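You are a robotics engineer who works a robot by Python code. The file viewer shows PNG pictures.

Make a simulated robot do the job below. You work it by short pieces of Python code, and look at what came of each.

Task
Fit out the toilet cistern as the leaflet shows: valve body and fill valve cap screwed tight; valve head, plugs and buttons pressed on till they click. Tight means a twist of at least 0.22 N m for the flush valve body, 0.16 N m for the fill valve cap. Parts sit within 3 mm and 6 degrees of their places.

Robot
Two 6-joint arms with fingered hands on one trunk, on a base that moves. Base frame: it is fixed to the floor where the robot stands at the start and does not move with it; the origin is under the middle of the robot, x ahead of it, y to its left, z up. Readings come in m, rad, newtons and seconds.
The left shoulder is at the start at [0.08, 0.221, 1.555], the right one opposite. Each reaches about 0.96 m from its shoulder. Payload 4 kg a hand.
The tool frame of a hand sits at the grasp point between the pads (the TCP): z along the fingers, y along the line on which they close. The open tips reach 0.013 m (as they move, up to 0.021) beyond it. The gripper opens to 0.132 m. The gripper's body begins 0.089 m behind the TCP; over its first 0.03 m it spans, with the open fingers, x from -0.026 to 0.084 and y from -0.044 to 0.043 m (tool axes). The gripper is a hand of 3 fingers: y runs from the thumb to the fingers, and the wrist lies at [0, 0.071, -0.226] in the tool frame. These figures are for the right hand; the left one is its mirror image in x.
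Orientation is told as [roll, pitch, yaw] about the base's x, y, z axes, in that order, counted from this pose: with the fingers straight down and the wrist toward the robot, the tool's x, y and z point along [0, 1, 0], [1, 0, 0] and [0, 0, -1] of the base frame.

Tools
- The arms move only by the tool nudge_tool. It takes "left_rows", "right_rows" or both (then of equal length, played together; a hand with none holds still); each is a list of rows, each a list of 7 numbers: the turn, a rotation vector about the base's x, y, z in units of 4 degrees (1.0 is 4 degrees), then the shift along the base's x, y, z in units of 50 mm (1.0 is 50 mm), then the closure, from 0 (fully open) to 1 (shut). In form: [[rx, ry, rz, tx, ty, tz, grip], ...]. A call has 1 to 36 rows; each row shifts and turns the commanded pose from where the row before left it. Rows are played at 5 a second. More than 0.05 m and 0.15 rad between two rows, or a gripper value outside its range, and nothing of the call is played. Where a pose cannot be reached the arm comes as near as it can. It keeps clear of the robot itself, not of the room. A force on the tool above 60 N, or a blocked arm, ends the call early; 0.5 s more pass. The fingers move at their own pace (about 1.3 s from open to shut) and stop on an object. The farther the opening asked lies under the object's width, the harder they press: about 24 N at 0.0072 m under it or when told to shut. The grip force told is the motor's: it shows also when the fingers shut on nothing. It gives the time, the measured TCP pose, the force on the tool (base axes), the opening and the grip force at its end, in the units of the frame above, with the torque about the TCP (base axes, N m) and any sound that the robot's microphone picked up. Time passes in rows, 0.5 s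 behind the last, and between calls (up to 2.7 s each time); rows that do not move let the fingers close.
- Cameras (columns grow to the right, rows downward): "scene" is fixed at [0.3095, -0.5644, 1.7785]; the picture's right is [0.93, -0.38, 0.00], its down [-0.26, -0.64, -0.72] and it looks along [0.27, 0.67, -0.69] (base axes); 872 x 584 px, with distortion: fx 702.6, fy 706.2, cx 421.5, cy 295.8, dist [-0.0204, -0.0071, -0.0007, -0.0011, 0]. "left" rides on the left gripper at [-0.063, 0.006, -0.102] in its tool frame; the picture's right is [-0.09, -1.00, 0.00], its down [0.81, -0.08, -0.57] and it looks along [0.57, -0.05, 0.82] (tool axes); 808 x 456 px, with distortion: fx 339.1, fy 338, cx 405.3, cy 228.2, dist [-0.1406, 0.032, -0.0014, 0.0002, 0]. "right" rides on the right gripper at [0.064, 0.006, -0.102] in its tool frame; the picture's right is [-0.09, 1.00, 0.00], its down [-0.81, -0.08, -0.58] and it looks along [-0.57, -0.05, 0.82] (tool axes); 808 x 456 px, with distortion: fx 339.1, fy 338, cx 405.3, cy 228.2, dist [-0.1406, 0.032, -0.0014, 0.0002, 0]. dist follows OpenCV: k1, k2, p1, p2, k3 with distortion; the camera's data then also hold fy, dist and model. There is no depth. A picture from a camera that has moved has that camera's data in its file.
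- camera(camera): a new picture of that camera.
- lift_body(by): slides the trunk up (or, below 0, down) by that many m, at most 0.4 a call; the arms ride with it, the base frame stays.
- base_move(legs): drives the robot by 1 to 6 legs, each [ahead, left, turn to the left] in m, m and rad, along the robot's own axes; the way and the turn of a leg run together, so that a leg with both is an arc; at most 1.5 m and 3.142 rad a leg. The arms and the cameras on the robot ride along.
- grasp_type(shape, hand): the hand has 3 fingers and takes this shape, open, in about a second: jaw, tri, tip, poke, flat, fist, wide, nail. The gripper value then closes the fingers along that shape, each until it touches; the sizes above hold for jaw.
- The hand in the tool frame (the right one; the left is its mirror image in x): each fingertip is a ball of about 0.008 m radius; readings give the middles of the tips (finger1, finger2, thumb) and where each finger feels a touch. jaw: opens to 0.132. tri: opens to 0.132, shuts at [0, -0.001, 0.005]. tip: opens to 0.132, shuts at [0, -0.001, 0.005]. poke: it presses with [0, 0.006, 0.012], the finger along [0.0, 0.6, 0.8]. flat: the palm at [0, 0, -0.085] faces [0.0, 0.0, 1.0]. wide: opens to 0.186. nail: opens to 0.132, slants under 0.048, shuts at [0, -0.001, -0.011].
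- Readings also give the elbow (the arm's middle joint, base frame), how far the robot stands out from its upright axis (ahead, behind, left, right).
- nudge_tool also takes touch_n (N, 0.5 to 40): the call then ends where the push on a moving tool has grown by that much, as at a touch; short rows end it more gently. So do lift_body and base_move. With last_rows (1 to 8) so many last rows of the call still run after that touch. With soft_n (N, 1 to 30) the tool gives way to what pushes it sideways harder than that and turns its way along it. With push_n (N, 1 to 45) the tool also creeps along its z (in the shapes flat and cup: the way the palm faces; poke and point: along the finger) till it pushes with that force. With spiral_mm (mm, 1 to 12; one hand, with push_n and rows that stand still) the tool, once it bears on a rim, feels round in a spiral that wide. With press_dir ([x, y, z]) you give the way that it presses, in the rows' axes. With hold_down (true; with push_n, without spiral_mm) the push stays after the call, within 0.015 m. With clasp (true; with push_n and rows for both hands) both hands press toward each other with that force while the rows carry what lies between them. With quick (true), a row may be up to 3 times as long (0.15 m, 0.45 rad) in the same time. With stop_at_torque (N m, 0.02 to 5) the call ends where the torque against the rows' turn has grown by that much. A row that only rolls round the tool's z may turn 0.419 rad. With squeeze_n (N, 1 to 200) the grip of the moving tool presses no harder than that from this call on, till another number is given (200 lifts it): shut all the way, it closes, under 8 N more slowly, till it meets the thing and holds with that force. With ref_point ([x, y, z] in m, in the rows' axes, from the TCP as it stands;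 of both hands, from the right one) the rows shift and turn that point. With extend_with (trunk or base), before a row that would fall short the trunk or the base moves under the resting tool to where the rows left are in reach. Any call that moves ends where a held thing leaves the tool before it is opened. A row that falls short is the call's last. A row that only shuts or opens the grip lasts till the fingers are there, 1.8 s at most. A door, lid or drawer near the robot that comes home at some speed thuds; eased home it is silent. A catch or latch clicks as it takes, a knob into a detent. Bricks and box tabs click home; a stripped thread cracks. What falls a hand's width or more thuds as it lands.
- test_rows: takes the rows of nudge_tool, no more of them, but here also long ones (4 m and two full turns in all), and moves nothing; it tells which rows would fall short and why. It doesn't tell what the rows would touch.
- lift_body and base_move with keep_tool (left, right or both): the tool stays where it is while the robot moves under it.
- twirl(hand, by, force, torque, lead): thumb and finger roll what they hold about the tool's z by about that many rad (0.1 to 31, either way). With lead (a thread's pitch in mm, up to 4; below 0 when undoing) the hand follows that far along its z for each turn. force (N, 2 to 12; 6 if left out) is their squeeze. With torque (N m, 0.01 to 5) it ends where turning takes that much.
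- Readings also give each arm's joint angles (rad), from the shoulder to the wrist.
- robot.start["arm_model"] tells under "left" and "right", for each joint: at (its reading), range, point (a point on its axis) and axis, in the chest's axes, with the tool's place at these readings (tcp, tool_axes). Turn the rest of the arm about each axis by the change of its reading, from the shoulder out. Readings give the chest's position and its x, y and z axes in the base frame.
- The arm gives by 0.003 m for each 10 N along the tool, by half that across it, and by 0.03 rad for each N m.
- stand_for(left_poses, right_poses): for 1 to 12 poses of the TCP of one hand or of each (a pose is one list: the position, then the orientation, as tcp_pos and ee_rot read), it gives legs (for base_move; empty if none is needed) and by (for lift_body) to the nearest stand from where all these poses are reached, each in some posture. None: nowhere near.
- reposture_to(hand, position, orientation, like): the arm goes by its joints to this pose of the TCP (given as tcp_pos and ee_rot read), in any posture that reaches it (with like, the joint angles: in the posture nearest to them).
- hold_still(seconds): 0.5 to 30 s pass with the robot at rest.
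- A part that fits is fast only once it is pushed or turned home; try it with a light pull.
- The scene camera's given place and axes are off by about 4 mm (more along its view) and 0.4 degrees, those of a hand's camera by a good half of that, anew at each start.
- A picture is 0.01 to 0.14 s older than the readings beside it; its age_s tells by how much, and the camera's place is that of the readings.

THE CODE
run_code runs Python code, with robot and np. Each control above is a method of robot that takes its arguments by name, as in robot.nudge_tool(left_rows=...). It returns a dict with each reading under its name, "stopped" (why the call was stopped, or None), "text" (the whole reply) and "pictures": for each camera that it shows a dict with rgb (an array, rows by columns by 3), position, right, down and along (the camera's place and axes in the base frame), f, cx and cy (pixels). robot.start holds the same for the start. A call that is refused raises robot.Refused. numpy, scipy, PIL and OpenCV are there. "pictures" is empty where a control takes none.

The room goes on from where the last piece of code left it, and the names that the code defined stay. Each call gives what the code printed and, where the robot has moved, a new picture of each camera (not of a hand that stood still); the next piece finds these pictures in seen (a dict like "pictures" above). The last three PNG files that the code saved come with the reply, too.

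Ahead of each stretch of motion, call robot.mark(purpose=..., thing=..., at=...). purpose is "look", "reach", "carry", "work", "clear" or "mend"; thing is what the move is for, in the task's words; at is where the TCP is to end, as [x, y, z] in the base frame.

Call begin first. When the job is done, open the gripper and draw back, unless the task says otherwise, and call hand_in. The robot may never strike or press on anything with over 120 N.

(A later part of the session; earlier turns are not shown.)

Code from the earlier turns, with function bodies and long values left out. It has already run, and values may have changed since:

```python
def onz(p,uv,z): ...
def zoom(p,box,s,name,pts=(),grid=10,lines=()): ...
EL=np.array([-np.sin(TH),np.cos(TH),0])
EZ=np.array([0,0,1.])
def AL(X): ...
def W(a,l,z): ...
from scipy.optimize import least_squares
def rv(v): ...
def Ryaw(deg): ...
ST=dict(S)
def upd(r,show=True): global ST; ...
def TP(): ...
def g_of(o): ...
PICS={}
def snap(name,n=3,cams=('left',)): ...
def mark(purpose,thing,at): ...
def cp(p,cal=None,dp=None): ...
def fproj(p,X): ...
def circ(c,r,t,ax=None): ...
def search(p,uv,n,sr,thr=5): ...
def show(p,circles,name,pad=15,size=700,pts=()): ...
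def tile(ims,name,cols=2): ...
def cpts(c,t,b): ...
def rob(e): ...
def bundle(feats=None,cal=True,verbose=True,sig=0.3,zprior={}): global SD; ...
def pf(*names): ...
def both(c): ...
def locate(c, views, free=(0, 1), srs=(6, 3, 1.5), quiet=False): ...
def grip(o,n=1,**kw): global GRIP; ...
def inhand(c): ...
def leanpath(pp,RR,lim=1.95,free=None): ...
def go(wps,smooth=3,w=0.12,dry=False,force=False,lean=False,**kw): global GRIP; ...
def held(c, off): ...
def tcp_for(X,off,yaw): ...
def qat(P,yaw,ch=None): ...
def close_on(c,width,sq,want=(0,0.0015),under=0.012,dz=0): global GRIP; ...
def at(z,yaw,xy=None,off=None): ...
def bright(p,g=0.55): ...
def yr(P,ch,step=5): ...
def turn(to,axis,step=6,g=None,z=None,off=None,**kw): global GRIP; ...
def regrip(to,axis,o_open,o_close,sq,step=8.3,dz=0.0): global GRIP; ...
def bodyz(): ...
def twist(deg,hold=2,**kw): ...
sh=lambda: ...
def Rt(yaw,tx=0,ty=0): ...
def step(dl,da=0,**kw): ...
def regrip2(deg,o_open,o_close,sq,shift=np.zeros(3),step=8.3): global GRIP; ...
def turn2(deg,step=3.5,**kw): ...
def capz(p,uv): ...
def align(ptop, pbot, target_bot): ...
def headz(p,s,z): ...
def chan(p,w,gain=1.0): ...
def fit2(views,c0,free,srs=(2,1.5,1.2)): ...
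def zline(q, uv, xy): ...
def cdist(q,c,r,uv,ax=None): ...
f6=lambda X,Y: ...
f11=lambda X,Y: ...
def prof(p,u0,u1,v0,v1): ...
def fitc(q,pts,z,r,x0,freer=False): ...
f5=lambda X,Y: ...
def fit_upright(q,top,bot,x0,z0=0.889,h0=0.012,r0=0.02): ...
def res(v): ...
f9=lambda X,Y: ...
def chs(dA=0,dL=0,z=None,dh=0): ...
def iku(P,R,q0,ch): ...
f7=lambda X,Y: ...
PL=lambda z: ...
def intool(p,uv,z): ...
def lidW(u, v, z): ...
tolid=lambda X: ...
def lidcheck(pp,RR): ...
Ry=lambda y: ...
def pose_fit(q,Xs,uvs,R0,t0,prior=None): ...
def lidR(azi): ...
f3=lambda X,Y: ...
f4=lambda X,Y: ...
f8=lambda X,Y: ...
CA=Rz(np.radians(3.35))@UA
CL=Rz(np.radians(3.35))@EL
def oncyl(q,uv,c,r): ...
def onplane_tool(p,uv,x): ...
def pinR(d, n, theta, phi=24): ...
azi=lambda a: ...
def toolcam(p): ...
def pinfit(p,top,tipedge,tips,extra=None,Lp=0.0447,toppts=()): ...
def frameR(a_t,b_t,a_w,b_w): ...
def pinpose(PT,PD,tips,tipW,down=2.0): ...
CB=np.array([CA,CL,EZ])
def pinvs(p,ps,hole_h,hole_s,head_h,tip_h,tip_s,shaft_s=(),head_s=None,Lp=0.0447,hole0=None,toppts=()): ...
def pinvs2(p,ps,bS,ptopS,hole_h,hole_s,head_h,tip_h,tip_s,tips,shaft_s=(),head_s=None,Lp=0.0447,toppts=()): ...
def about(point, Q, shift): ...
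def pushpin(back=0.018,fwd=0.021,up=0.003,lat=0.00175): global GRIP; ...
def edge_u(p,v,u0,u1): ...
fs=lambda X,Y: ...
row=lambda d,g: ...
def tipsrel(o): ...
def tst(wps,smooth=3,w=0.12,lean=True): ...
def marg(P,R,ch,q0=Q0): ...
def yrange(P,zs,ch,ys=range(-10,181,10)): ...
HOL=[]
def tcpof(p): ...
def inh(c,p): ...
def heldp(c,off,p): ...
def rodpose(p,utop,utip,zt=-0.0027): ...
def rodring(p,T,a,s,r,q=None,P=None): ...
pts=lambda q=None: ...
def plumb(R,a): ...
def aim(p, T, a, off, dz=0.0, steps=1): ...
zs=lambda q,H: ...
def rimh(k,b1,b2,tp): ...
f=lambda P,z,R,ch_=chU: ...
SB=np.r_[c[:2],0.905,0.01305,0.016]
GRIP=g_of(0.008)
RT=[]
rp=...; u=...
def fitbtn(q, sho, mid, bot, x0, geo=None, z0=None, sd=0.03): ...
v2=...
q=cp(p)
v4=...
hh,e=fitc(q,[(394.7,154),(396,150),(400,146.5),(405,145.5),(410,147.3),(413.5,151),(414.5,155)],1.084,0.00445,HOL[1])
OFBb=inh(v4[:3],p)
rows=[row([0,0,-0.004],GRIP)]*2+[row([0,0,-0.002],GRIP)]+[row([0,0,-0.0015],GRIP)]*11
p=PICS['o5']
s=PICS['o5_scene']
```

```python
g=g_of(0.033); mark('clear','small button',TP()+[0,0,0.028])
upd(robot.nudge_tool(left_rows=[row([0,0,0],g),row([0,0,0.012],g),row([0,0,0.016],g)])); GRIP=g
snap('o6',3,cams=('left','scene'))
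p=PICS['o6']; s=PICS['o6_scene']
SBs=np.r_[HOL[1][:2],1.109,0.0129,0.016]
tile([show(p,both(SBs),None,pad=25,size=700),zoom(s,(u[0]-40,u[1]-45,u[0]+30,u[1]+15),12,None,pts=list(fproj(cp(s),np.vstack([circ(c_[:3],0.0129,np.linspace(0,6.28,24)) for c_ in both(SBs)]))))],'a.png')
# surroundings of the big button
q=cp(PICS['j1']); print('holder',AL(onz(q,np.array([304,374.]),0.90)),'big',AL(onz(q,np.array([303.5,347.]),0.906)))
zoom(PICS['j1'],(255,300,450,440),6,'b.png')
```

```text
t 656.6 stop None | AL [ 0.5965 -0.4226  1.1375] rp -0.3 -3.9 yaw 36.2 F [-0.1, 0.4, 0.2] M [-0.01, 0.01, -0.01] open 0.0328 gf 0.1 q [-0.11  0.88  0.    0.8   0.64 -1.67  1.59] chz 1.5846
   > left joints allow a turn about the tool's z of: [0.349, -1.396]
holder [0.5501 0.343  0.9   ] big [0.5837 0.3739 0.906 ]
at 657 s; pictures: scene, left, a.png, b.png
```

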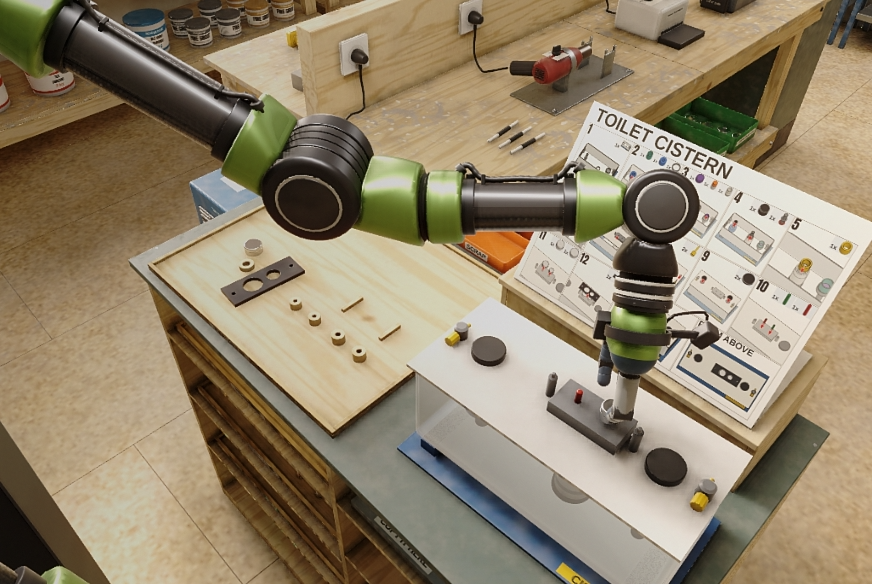

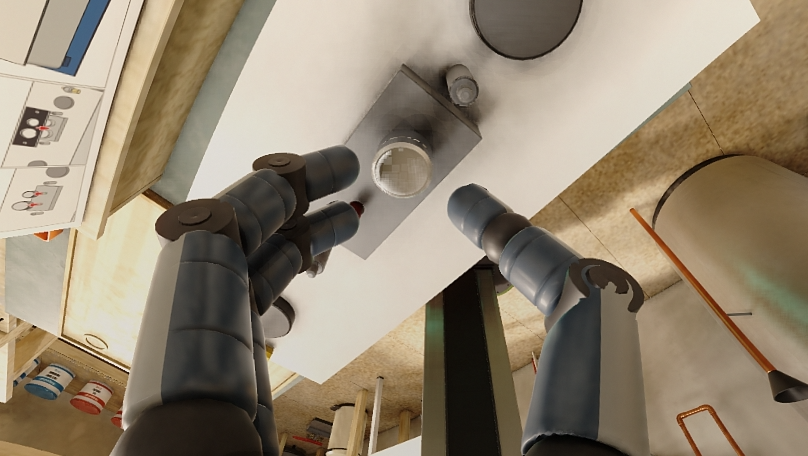

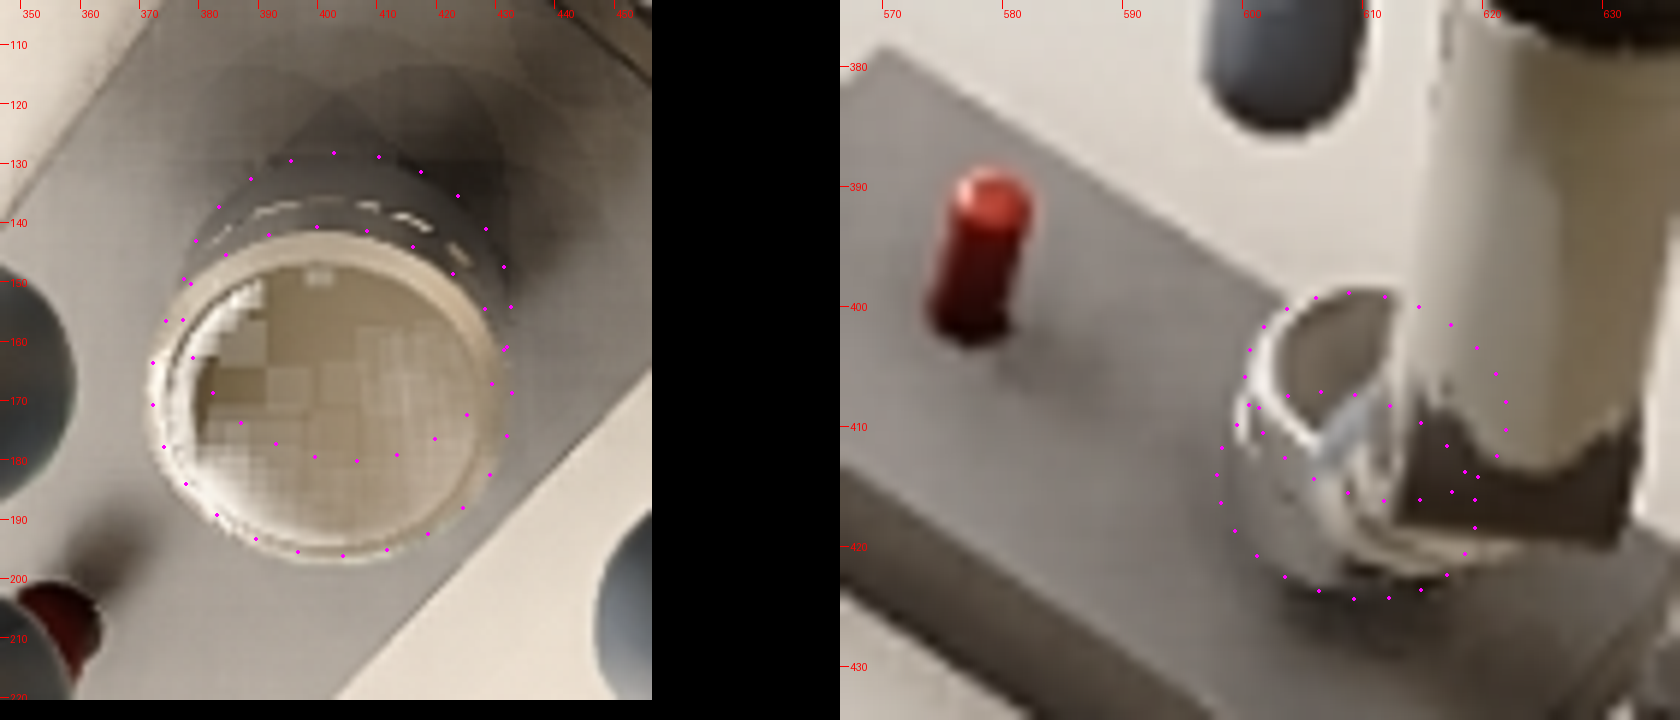

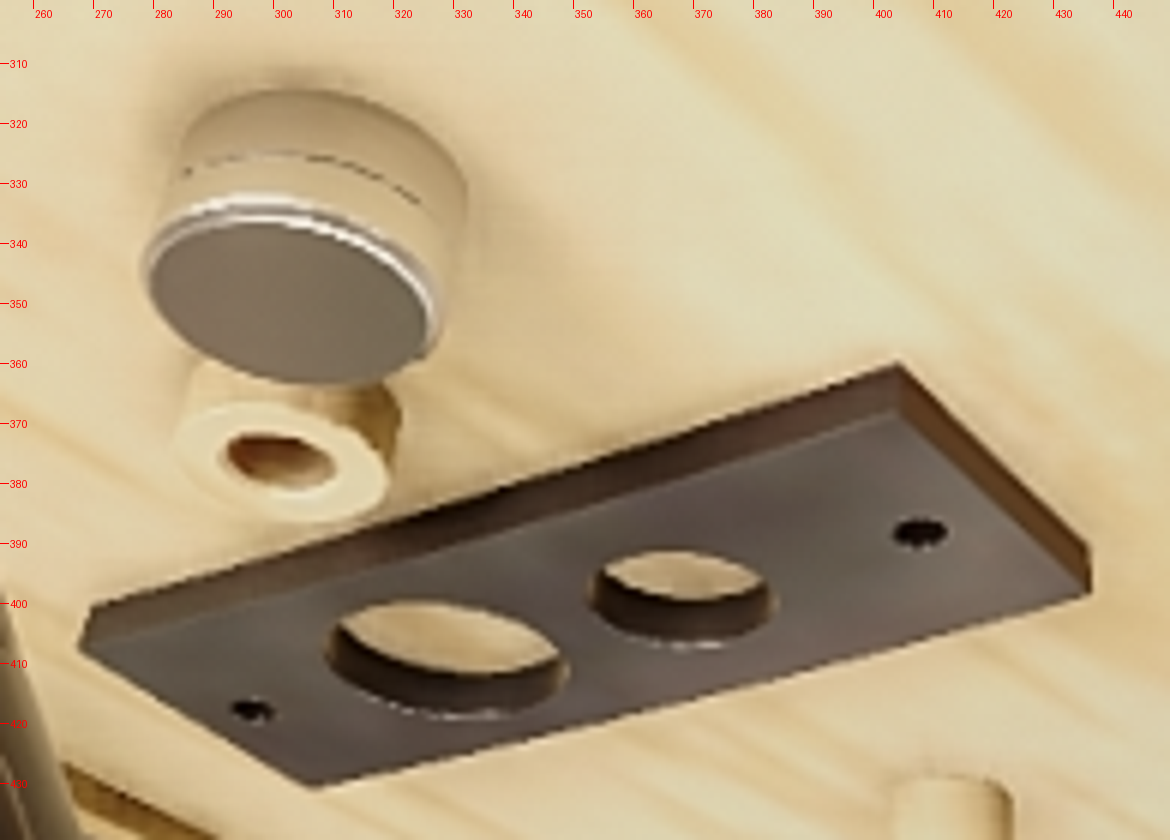

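```python
BB=np.r_[W(0.5825,0.3725,0.905),0.0173,0.016]
YP=95; OFB=np.array([0,0.0012,0.0005])
hov=np.r_[BB[:2],0.928]-Ryaw(YP)@OFB
wps=[(W(0.565,-0.33,1.14),42,None,0.035),(W(0.565,-0.08,1.125),64,None,0.045),(W(0.575,0.24,1.02),88,g_of(0.046),0.045),(hov+[0,0,0.025]-0.015*EL,YP,g_of(0.046),0.035),(hov,YP,g_of(0.046),0.02)]
t=tst(wps)
if 'every row' in t:
    mark('reach','big button',hov); go(wps,lean=True)
    snap('q1',3,cams=('left','scene'))
    p=PICS['q1']
    zoom(p,(345,125,465,235),9,'a.png',grid=5,pts=list(fproj(cp(p),np.vstack([circ(c_[:3],BB[3],np.linspace(0,6.28,24)) for c_ in both(BB)]))))
```

```text
lean [0, 0, 0, 0, 0, 0, 0, 0, 2, 4, 6, 6, 8, 8, 10, 10, 10, 10, 10, 8, 6, 3, 1, 0, 0]
rows 24 bad [] qmin [-0.11 -0.14  0.    0.76  0.56 -1.95  0.97] qmax [ 1.52  0.89  0.    2.08  0.77 -1.66  1.87] elbow zmin 1.208
every row is in reach
left fingertips at the last pose, as now bent (base frame): [[0.405, 0.588, 0.923], [0.384, 0.577, 0.924], [0.417, 0.538, 0.925]]
lean [0, 0, 0, 0, 0, 0, 0, 0, 2, 4, 6, 6, 8, 8, 10, 10, 10, 10, 10, 8, 6, 3, 1, 0, 0]
rows 24 bad [] qmin [-0.11 -0.14  0.    0.76  0.56 -1.95  0.97] qmax [ 1.52  0.89  0.    2.08  0.77 -1.66  1.87] elbow zmin 1.208
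t 662.5 stop None | AL [0.5849 0.3711 0.9294] rp 0.1 -0.1 yaw 94.8 F [-0.2, 0.4, -1.3] M [-0.04, -0.01, -0.01] open 0.0456 gf 0.1 q [ 1.52  0.26  0.    1.2   0.57 -1.88  0.98] chz 1.5855
   > left joints allow a turn about the tool's z of: [0.349, -1.92]
at 663 s; pictures: scene, left, a.png
```

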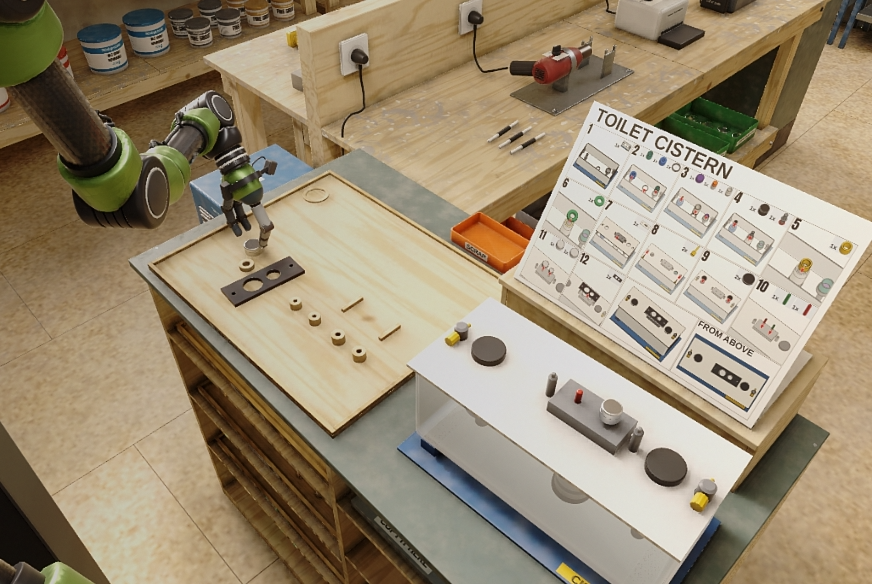

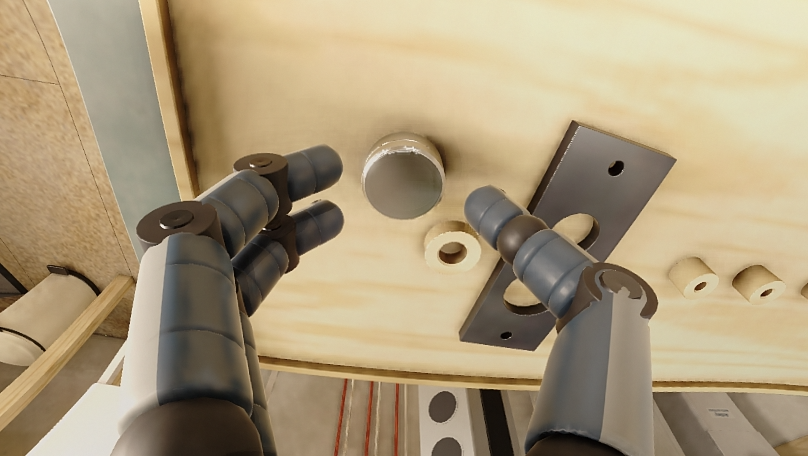

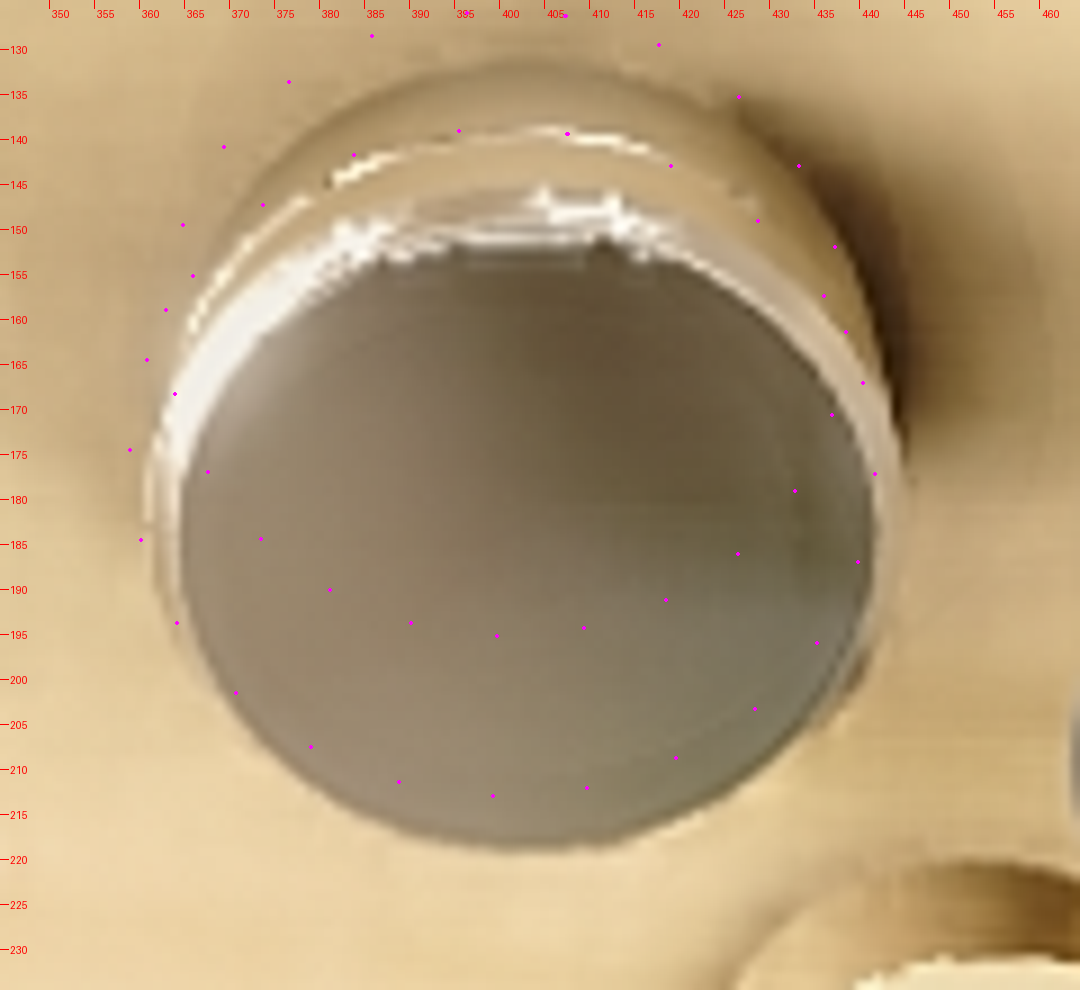

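```python
vb=fitbtn(cp(p),[(360.3,181),(362,191),(366.5,200.5),(437,203.5),(442,195),(445.3,181),(402,145.2),(415,147),(426,152),(391,146.5)],
 [(366,160),(371,152),(378,146.5),(385,142.7),(406,139),(415,140.7),(427,146.5)],[(372,145.5),(382,137),(393,132.5),(404,131.2),(416,133),(426,138),(435,146.5),(441,157)],np.r_[BB[:2],0.889],z0=0.889,sd=0.001)
BB=np.r_[vb[:2],0.889+vb[6],vb[5],vb[6]]; print(inh(BB,p))
tgt=np.r_[BB[:2],0.905]-Ryaw(YP)@np.array([0.0002,0.0012,0.0])+(TP()-tcpof(p))
mark('reach','big button',tgt)
r=go([(tgt+[0,0,0.012],YP,None,0.007),(tgt,YP,None,0.004)],smooth=1,touch_n=3)
snap('q2',3)
p=PICS['q2']
print(inh(BB,p),ST['left_fingertips'])
zoom(p,(340,135,465,255),8.5,'a.png',grid=5,pts=list(fproj(cp(p),np.vstack([circ(c_[:3],BB[3],np.linspace(0,6.28,24)) for c_ in both(BB)]))))
```

```text
bottom [0.5799 0.371  0.889 ] tilt [-0.  0.] geo [17.74 16.47  9.61] rms 0.31 sd [0.1  0.07 0.03] [0. 0.]
[ 0.0044 -0.0003  0.0249]
rows 6 bad [] qmin [ 1.51  0.26  0.    1.1   0.55 -1.87  0.93] qmax [ 1.52  0.27  0.    1.19  0.56 -1.8   0.98] elbow zmin 1.233
t 664.2 stop None | AL [0.5802 0.3696 0.9053] rp 0.3 0.1 yaw 95.4 F [-0.2, -0.6, -0.8] M [0.03, -0.01, 0.0] open 0.0456 gf 0.0 q [ 1.52  0.27  0.    1.11  0.56 -1.81  0.94] chz 1.5855
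   > left joints allow a turn about the tool's z of: [0.698, -1.92]
[-0.001   0.0026 -0.0003] [[-0.0119, 0.0308, 0.0054], [0.0115, 0.0301, 0.0049], [-0.0006, -0.0325, 0.0041]]
at 664 s; pictures: scene, left, a.png
```

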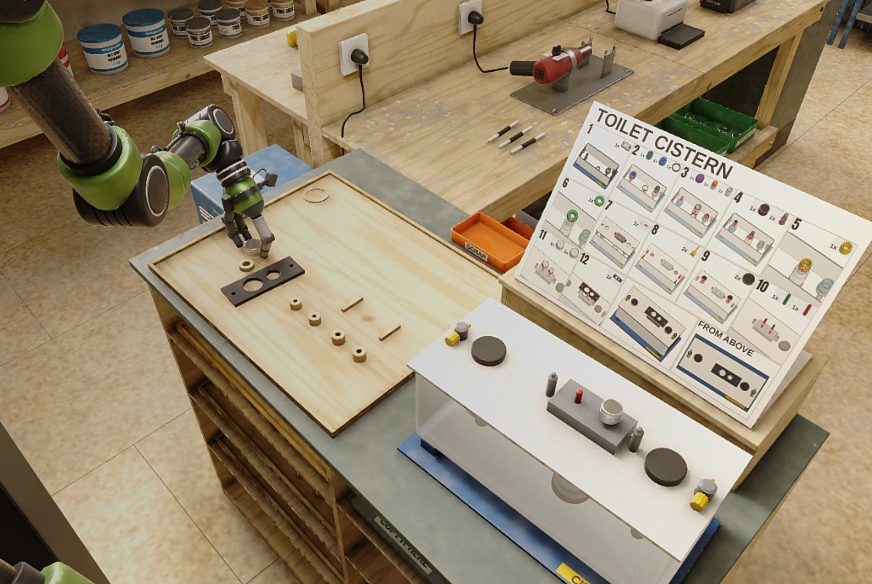

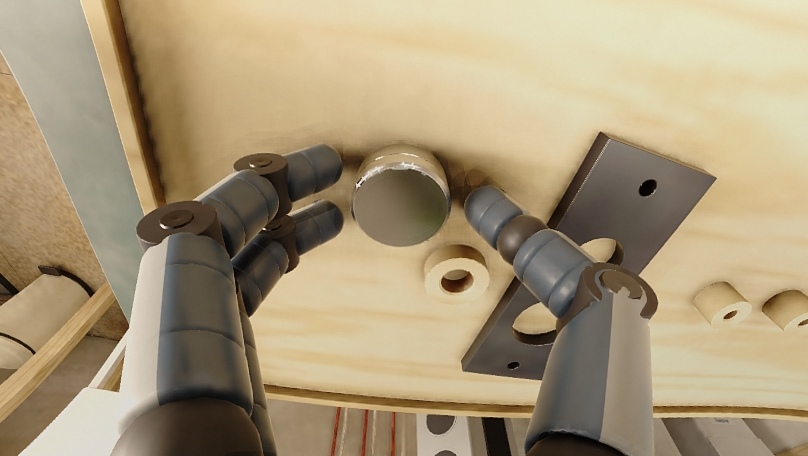

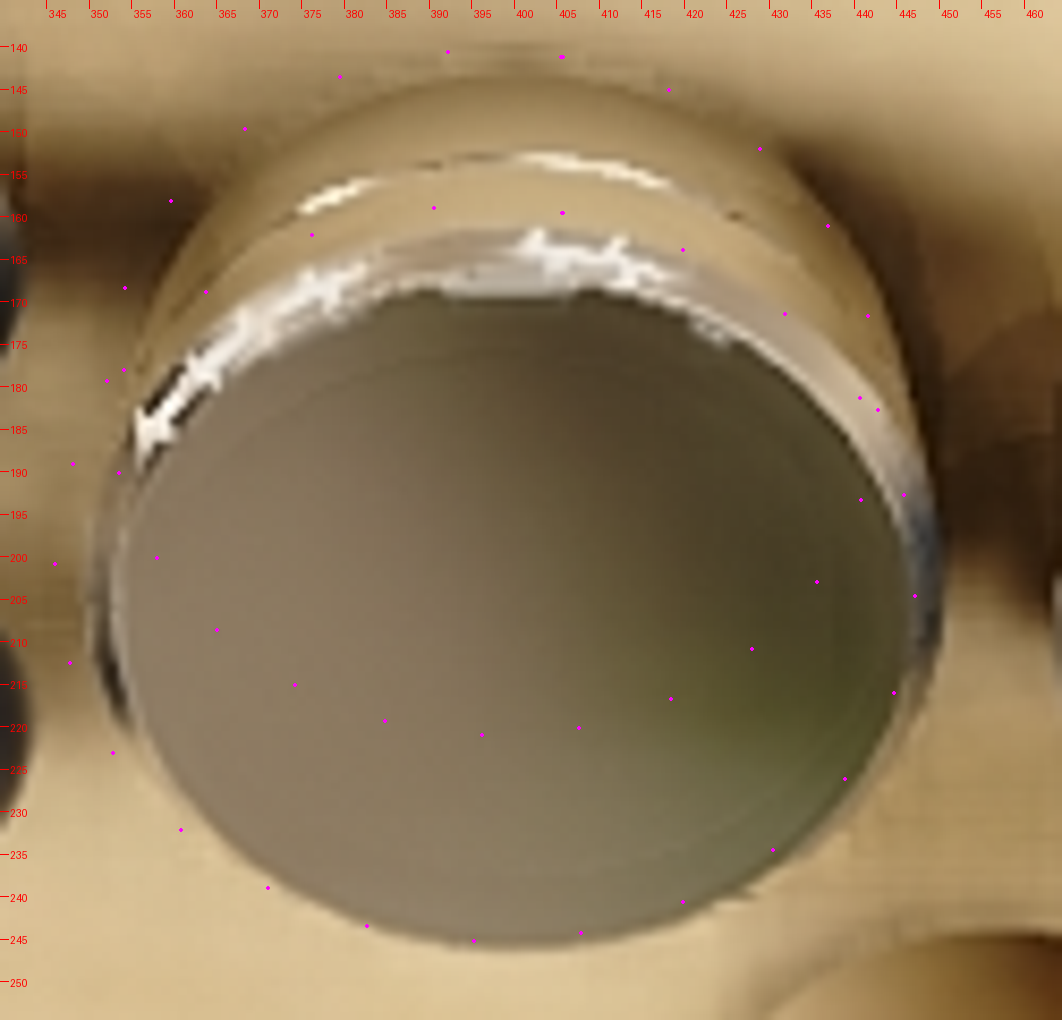

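```python
vb2=fitbtn(cp(p),[(349.6,204),(351.5,216),(356,224),(436,233),(444,223),(449,213),(450.5,203),(400,161),(415,163),(428,169),(388,162)],
 [(364,167.5),(376,158.7),(383,155.8),(403,153),(416,155.7),(426,160)],[(362,162),(372,152.5),(385,145.5),(400,143.2),(413,144.7),(426,150),(437,160),(445,174)],np.r_[BB[:2],0.889],z0=0.889,sd=0.001)
GEOB=(vb[5:8]+vb2[5:8])/2; print(GEOB,inh(vb2[:3],p))
YQ=33; RQ=Ryaw(YQ); OFBb=np.array([0,0.0018,0.0168])
hov=np.r_[HOL[0][:2],1.116]-RQ@OFBb; print(AL(hov))
P=TP()
wps=[(P+[0,0,0.025],None,None,0.012),(W(0.575,0.24,1.03),88,None,0.04),(W(0.56,-0.08,1.135),58,None,0.045),(W(0.56,-0.32,1.14),RQ,None,0.045),(hov+[0,0,0.003]-0.02*CA,RQ,None,0.025),(hov,RQ,None,0.015)]
t=tst(wps)
if 'every row' in t:
    GRIP=g_of(0.02)
    r=upd(robot.nudge_tool(left_rows=[row([0,0,0],GRIP)],squeeze_n=14)); tc=r.get('left_touch')
    if tc and all(x is not None for x in tc):
        wps[0]=(TP()+[0,0,0.025],None,None,0.012)
        mark('carry','big button',hov); go(wps,lean=True)
    snap('q3',3,cams=('left','scene'))
    p=PICS['q3']; s=PICS['q3_scene']
    zoom(p,(340,130,465,255),8.5,'a.png',grid=5,pts=rp(cp(p)))
```

```text
bottom [0.579  0.3697 0.889 ] tilt [-0.  0.] geo [17.75 15.78  9.35] rms 0.28 sd [0.08 0.05 0.03] [0. 0.]
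[0.0177 0.0161 0.0095] [-0.0001  0.0014  0.0161]
[ 0.5957 -0.3784  1.1328]
lean [0, 0, 0, 0, 2, 4, 8, 10, 12, 14, 14, 12, 12, 12, 12, 12, 10, 8, 6, 4, 2, 0, 0, 0, 0, 0]
rows 25 bad [] qmin [-0.06 -0.17  0.    0.94  0.55 -1.95  0.94] qmax [ 1.52  0.78  0.    2.14  0.79 -1.79  1.71] elbow zmin 1.209
every row is in reach
left fingertips at the last pose, as now bent (base frame): [[0.72, -0.114, 1.127], [0.7, -0.101, 1.127], [0.674, -0.158, 1.128]]
t 665.2 stop None | AL [0.5802 0.3696 0.9052] rp 0.3 0.1 yaw 95.4 F [0.5, -0.4, -0.2] M [-0.05, -0.03, 0.0] open 0.0312 gf 13.4 q [ 1.52  0.27  0.    1.11  0.56 -1.81  0.94] chz 1.5855
   > left_mean force: [-0.01, 0.02, 0.03]
   > left_touch: [[-0.0088, 0.018, 0.0035], [0.008, 0.0166, 0.0041], [-0.0008, -0.0152, 0.0023]]
   > left joints allow a turn about the tool's z of: [0.698, -1.92]
lean [0, 0, 0, 0, 2, 4, 8, 10, 12, 14, 14, 12, 12, 12, 12, 12, 10, 8, 6, 4, 2, 0, 0, 0, 0, 0]
rows 25 bad [] qmin [-0.06 -0.17  0.    0.94  0.55 -1.95  0.94] qmax [ 1.52  0.77  0.    2.14  0.79 -1.79  1.71] elbow zmin 1.209
t 671.5 stop None | AL [ 0.5943 -0.3782  1.1318] rp -0.1 0.0 yaw 32.6 F [-0.2, -0.3, 0.0] M [-0.03, 0.02, -0.03] open 0.0308 gf 14.4 q [-0.05  0.76  0.    0.99  0.71 -1.81  1.55] chz 1.5836
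   > left_touch: [[-0.0095, 0.0164, 0.0041], [0.0079, 0.0162, 0.0041], [-0.0006, -0.0164, 0.0021]]
   > left joints allow a turn about the tool's z of: [0.524, -1.396]
at 671 s; pictures: scene, left, a.png
```

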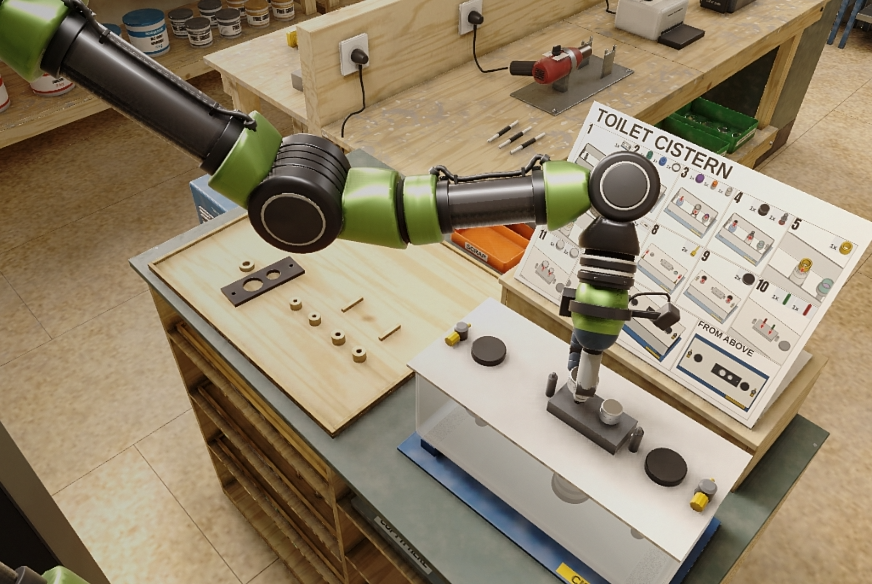

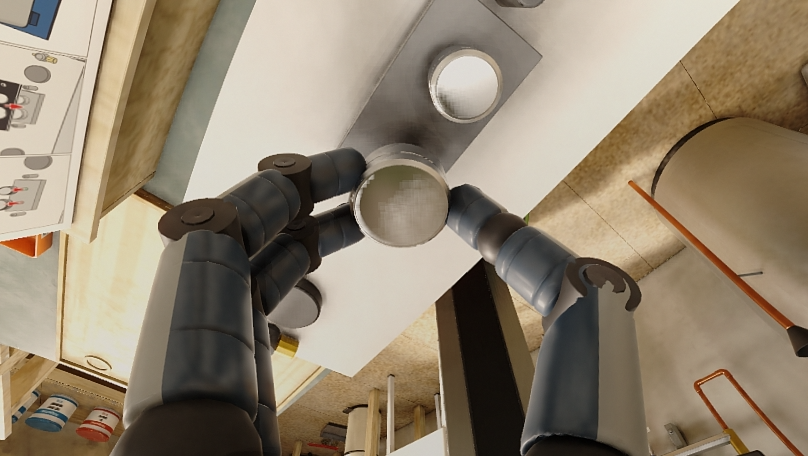

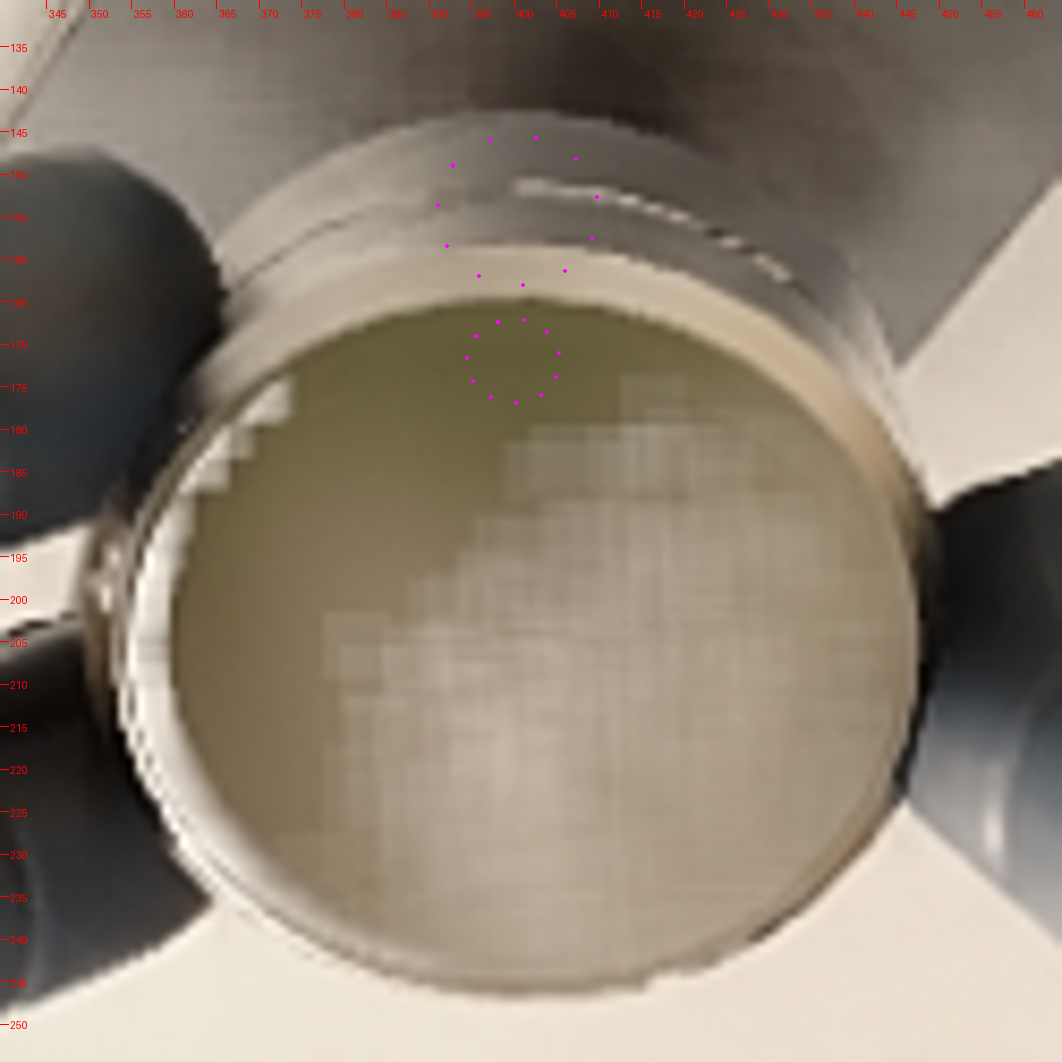

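```python
q=cp(p)
v4=fitbtn(q,[(348.8,199),(350.5,211),(361,231),(375,241.3),(390,245.8),(402,246.7),(414,245.8),(428,240.5),(438,233),(445,224.5),(400,158.3),(415,159.7),(428,165),(438,173),(385,160)],
 [(367,164),(378,156),(402,151.3),(412,152.3),(420,155),(431,161.3)],[(367,155.5),(376,149),(388,144),(400,142.3),(412,143.3),(423,147)],np.r_[HOL[0][:2],1.116],geo=GEOB,sd=0.08)
def edgepts(p,a,b,n=12,sr=3):
    U=np.linspace(a,b,n); d=np.array(b,float)-a; d/=np.linalg.norm(d); u_,ok=search(p,U,np.tile([d[1],-d[0]],(n,1)),sr); return u_[ok]
def blockref(p,front,right,back,org):
    q=cp(p); o={}
    for nm,e,k in (('front',front,0),('right',right,1),('back',back,0)):
        X=(onz(q,edgepts(p,*e),1.084)-org[:3])@CB.T*1e3; o[nm]=(np.median(X[:,k]).round(2),np.std(X[:,k]).round(2))
    print(o); return o
zoom(p,(330,0,560,180),5,'a.png'); zoom(PICS['l6'],(330,0,590,220),4.5,'b.png')
```

```text
bottom [ 0.597  -0.3781  1.1166] tilt [ 1.5 -1.8] geo [0. 0. 0.] rms 0.31 sd [0.1  0.11 0.16] [0.4 0.3]
at 671 s; pictures: a.png, b.png
```

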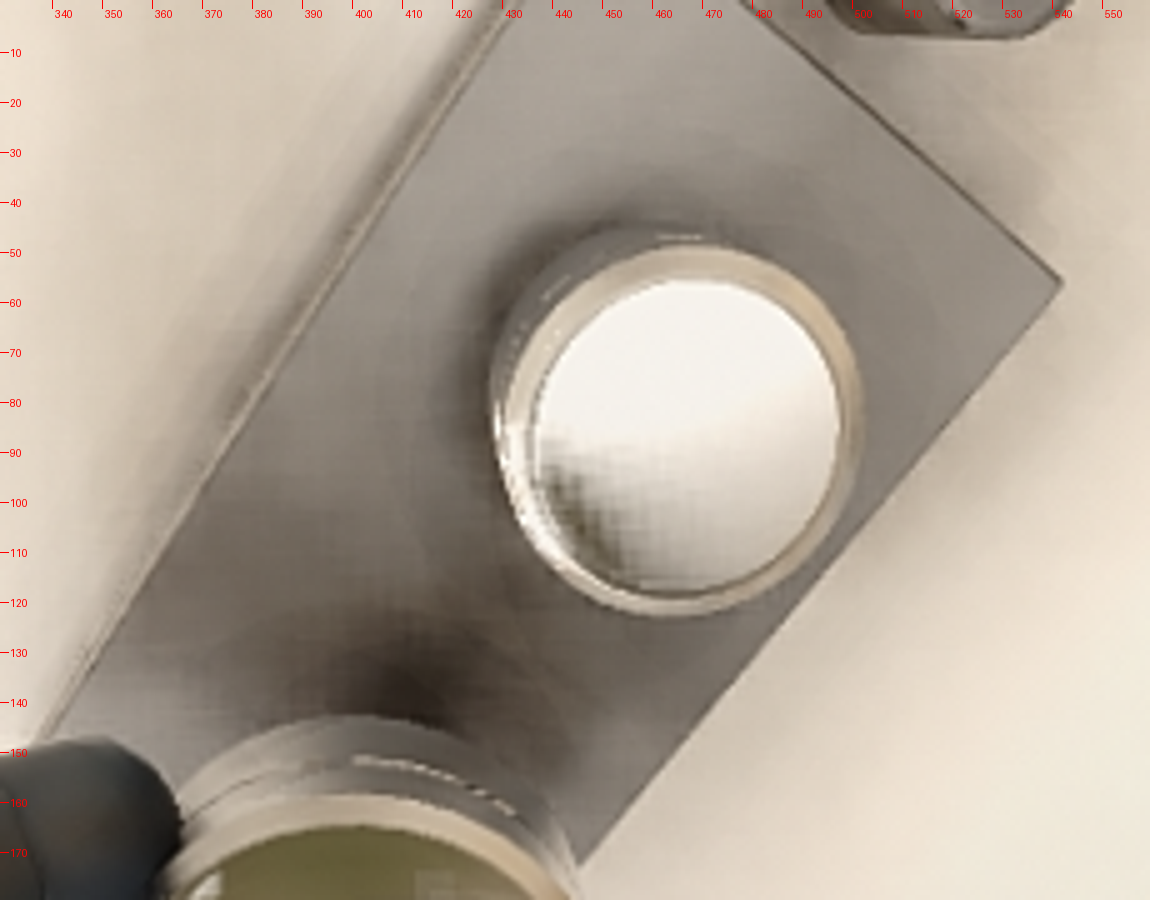

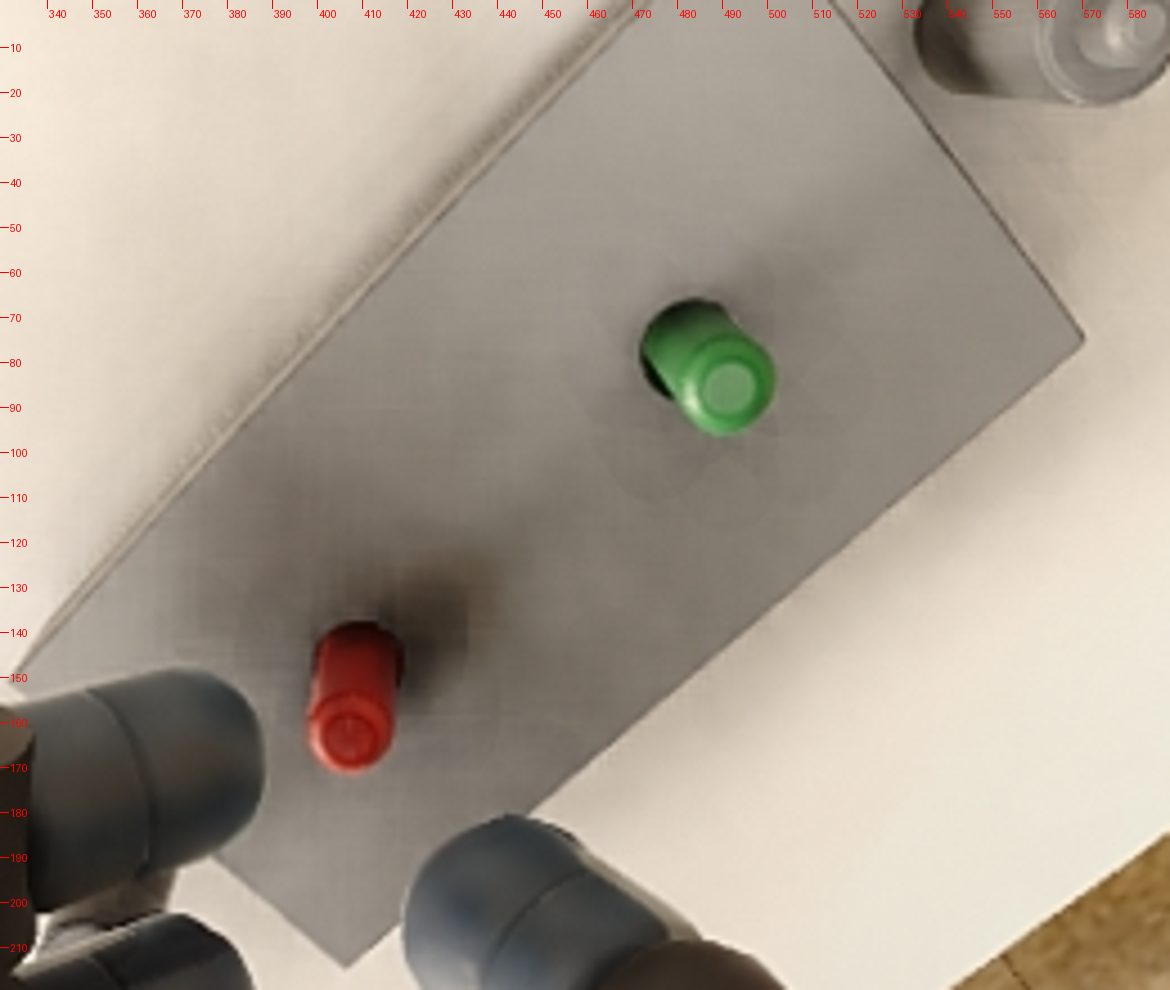

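```python
o6=blockref(PICS['l6'],((450,177.5),(520,117.5)),((545,41),(567,70)),((345,138),(420,53.5)),RT[0])
o3=blockref(p,((448,168),(500,105)),((505,22),(538,52.5)),((345,138),(400,51)),v4[:3])
dA=((o6['front'][0]-o3['front'][0])+(o6['back'][0]-o3['back'][0]))/2; dL=o6['right'][0]-o3['right'][0]
print('button - rod (A,L) mm',dA,dL)
sb2,e=fitc(q,[(428.5,86),(433,104),(446,118),(464,122.5),(484,118),(497,104),(502,85),(498,66),(485,52.5),(467,48.3),(448,53.5),(435,66)],1.109,0.0129,HOL[1],True); print(AL(sb2[:3]),sb2[3],e,(CB@(v4[:3]-sb2[:3])*1e3).round(1))
```

```text
{'front': (np.float64(-24.82), np.float64(0.06)), 'right': (np.float64(-71.24), np.float64(0.32)), 'back': (np.float64(24.51), np.float64(0.24))}
{'front': (np.float64(-23.35), np.float64(0.05)), 'right': (np.float64(-70.32), np.float64(0.05)), 'back': (np.float64(26.09), np.float64(0.19))}
button - rod (A,L) mm -1.5249999999999986 -0.9200000000000017
[ 0.6006 -0.4208  1.109 ] 0.013196135790608028 0.46608352030771666 [-1.1 42.9  7.6]
at 671 s; pictures: none, as the robot has not moved
```

```python
ax=EZ+v4[3]*CA+v4[4]*CL; ax/=np.linalg.norm(ax); w_=np.cross(ax,EZ)*0.85; Qr=rv(w_)
P=tcpof(p); Pn=v4[:3]+0.0014*CA+0.00095*CL+Qr@(P-v4[:3]); d=Pn-P; print(d)
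OFBb=inh(v4[:3],p)
mark('work','big button',TP()+d-[0,0,0.023])
rows=[[*map(float,w_/np.radians(4)),*map(float,(d-0.002*EZ)/0.05),GRIP]]+[row([0,0,-0.004],GRIP)]*2+[row([0,0,-0.0015],GRIP)]*13
r=upd(robot.nudge_tool(left_rows=rows,touch_n=6))
snap('q4',3,cams=('left','scene'))
p=PICS['q4']; s=PICS['q4_scene']
print('bottom z',(tcpof(p)+p['R']@OFBb)[2],(TP()+p['R']@OFBb)[2])
```

```text
[ 0.0004  0.0017 -0.    ]
t 675.3 stop stopped in row 16 (left hand): the force on the tool changed by as much as was asked; the commanded pose now lies on the row's line, as far along as the tool got | AL [ 0.5965 -0.3785  1.1073] rp -2.0 -0.4 yaw 32.5 F [-0.6, 0.6, 2.2] M [-0.03, 0.07, 0.01] open 0.0313 gf 13.7 q [-0.05  0.72  0.    0.98  0.7  -1.75  1.5 ] chz 1.5835
   > left_touch: [[-0.01, 0.0165, 0.0028], [0.0091, 0.0163, 0.0037], [-0.0011, -0.0166, 0.0034]]
   > left joints allow a turn about the tool's z of: [1.047, -1.396]
   > heard: snap
   > stopped in row 16 (left hand): the force on the tool changed by as much as was asked; the commanded pose now lies on the row's line, as far along as the tool got
bottom z 1.092888204459447 1.0922847536591325
at 675 s; pictures: scene, left
```

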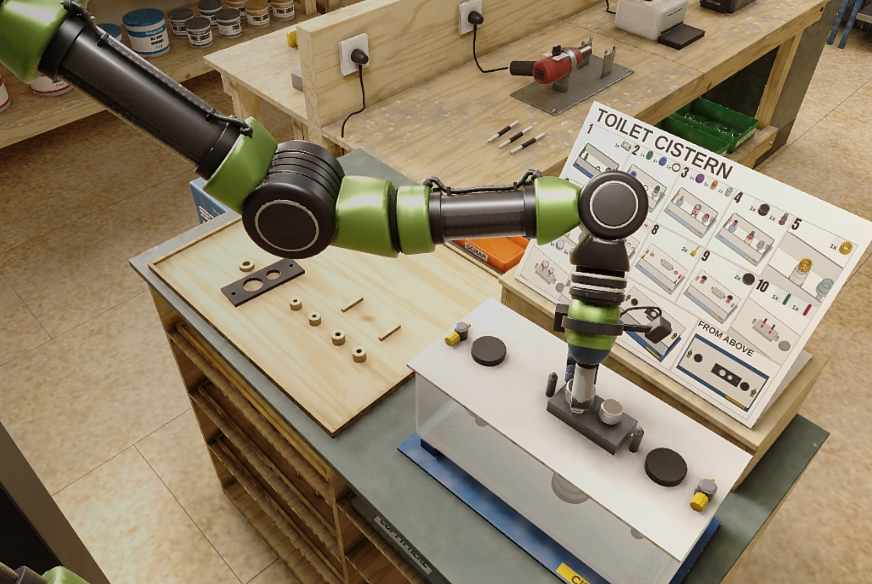

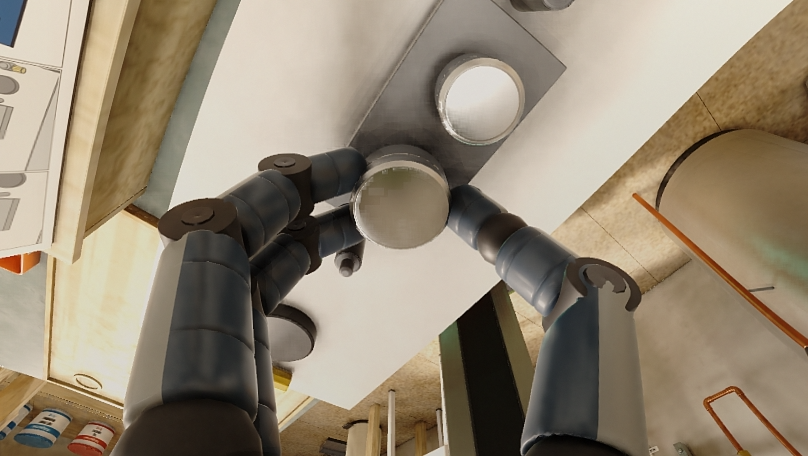

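```python
g=g_of(0.042); mark('clear','big button',TP()+[0,0,0.03])
upd(robot.nudge_tool(left_rows=[row([0,0,0],g),row([0,0,0.013],g),row([0,0,0.017],g)])); GRIP=g
snap('q5',3,cams=('left','scene'))
p=PICS['q5']; s=PICS['q5_scene']
zoom(p,(320,0,560,260),4,'a.png')
zoom(PICS['q1'],(410,105,690,365),4,'b.png')
zoom(PICS['o2'],(480,0,740,160),5,'c.png')
```

```text
t 677.2 stop None | AL [ 0.5971 -0.3761  1.1372] rp -2.0 -0.4 yaw 32.5 F [0.2, -0.2, -0.2] M [-0.01, -0.03, 0.01] open 0.0419 gf 0.1 q [-0.04  0.73  0.    1.06  0.71 -1.82  1.56] chz 1.5836
   > left joints allow a turn about the tool's z of: [0.349, -1.396]
at 677 s; pictures: scene, left, a.png, b.png, c.png
```

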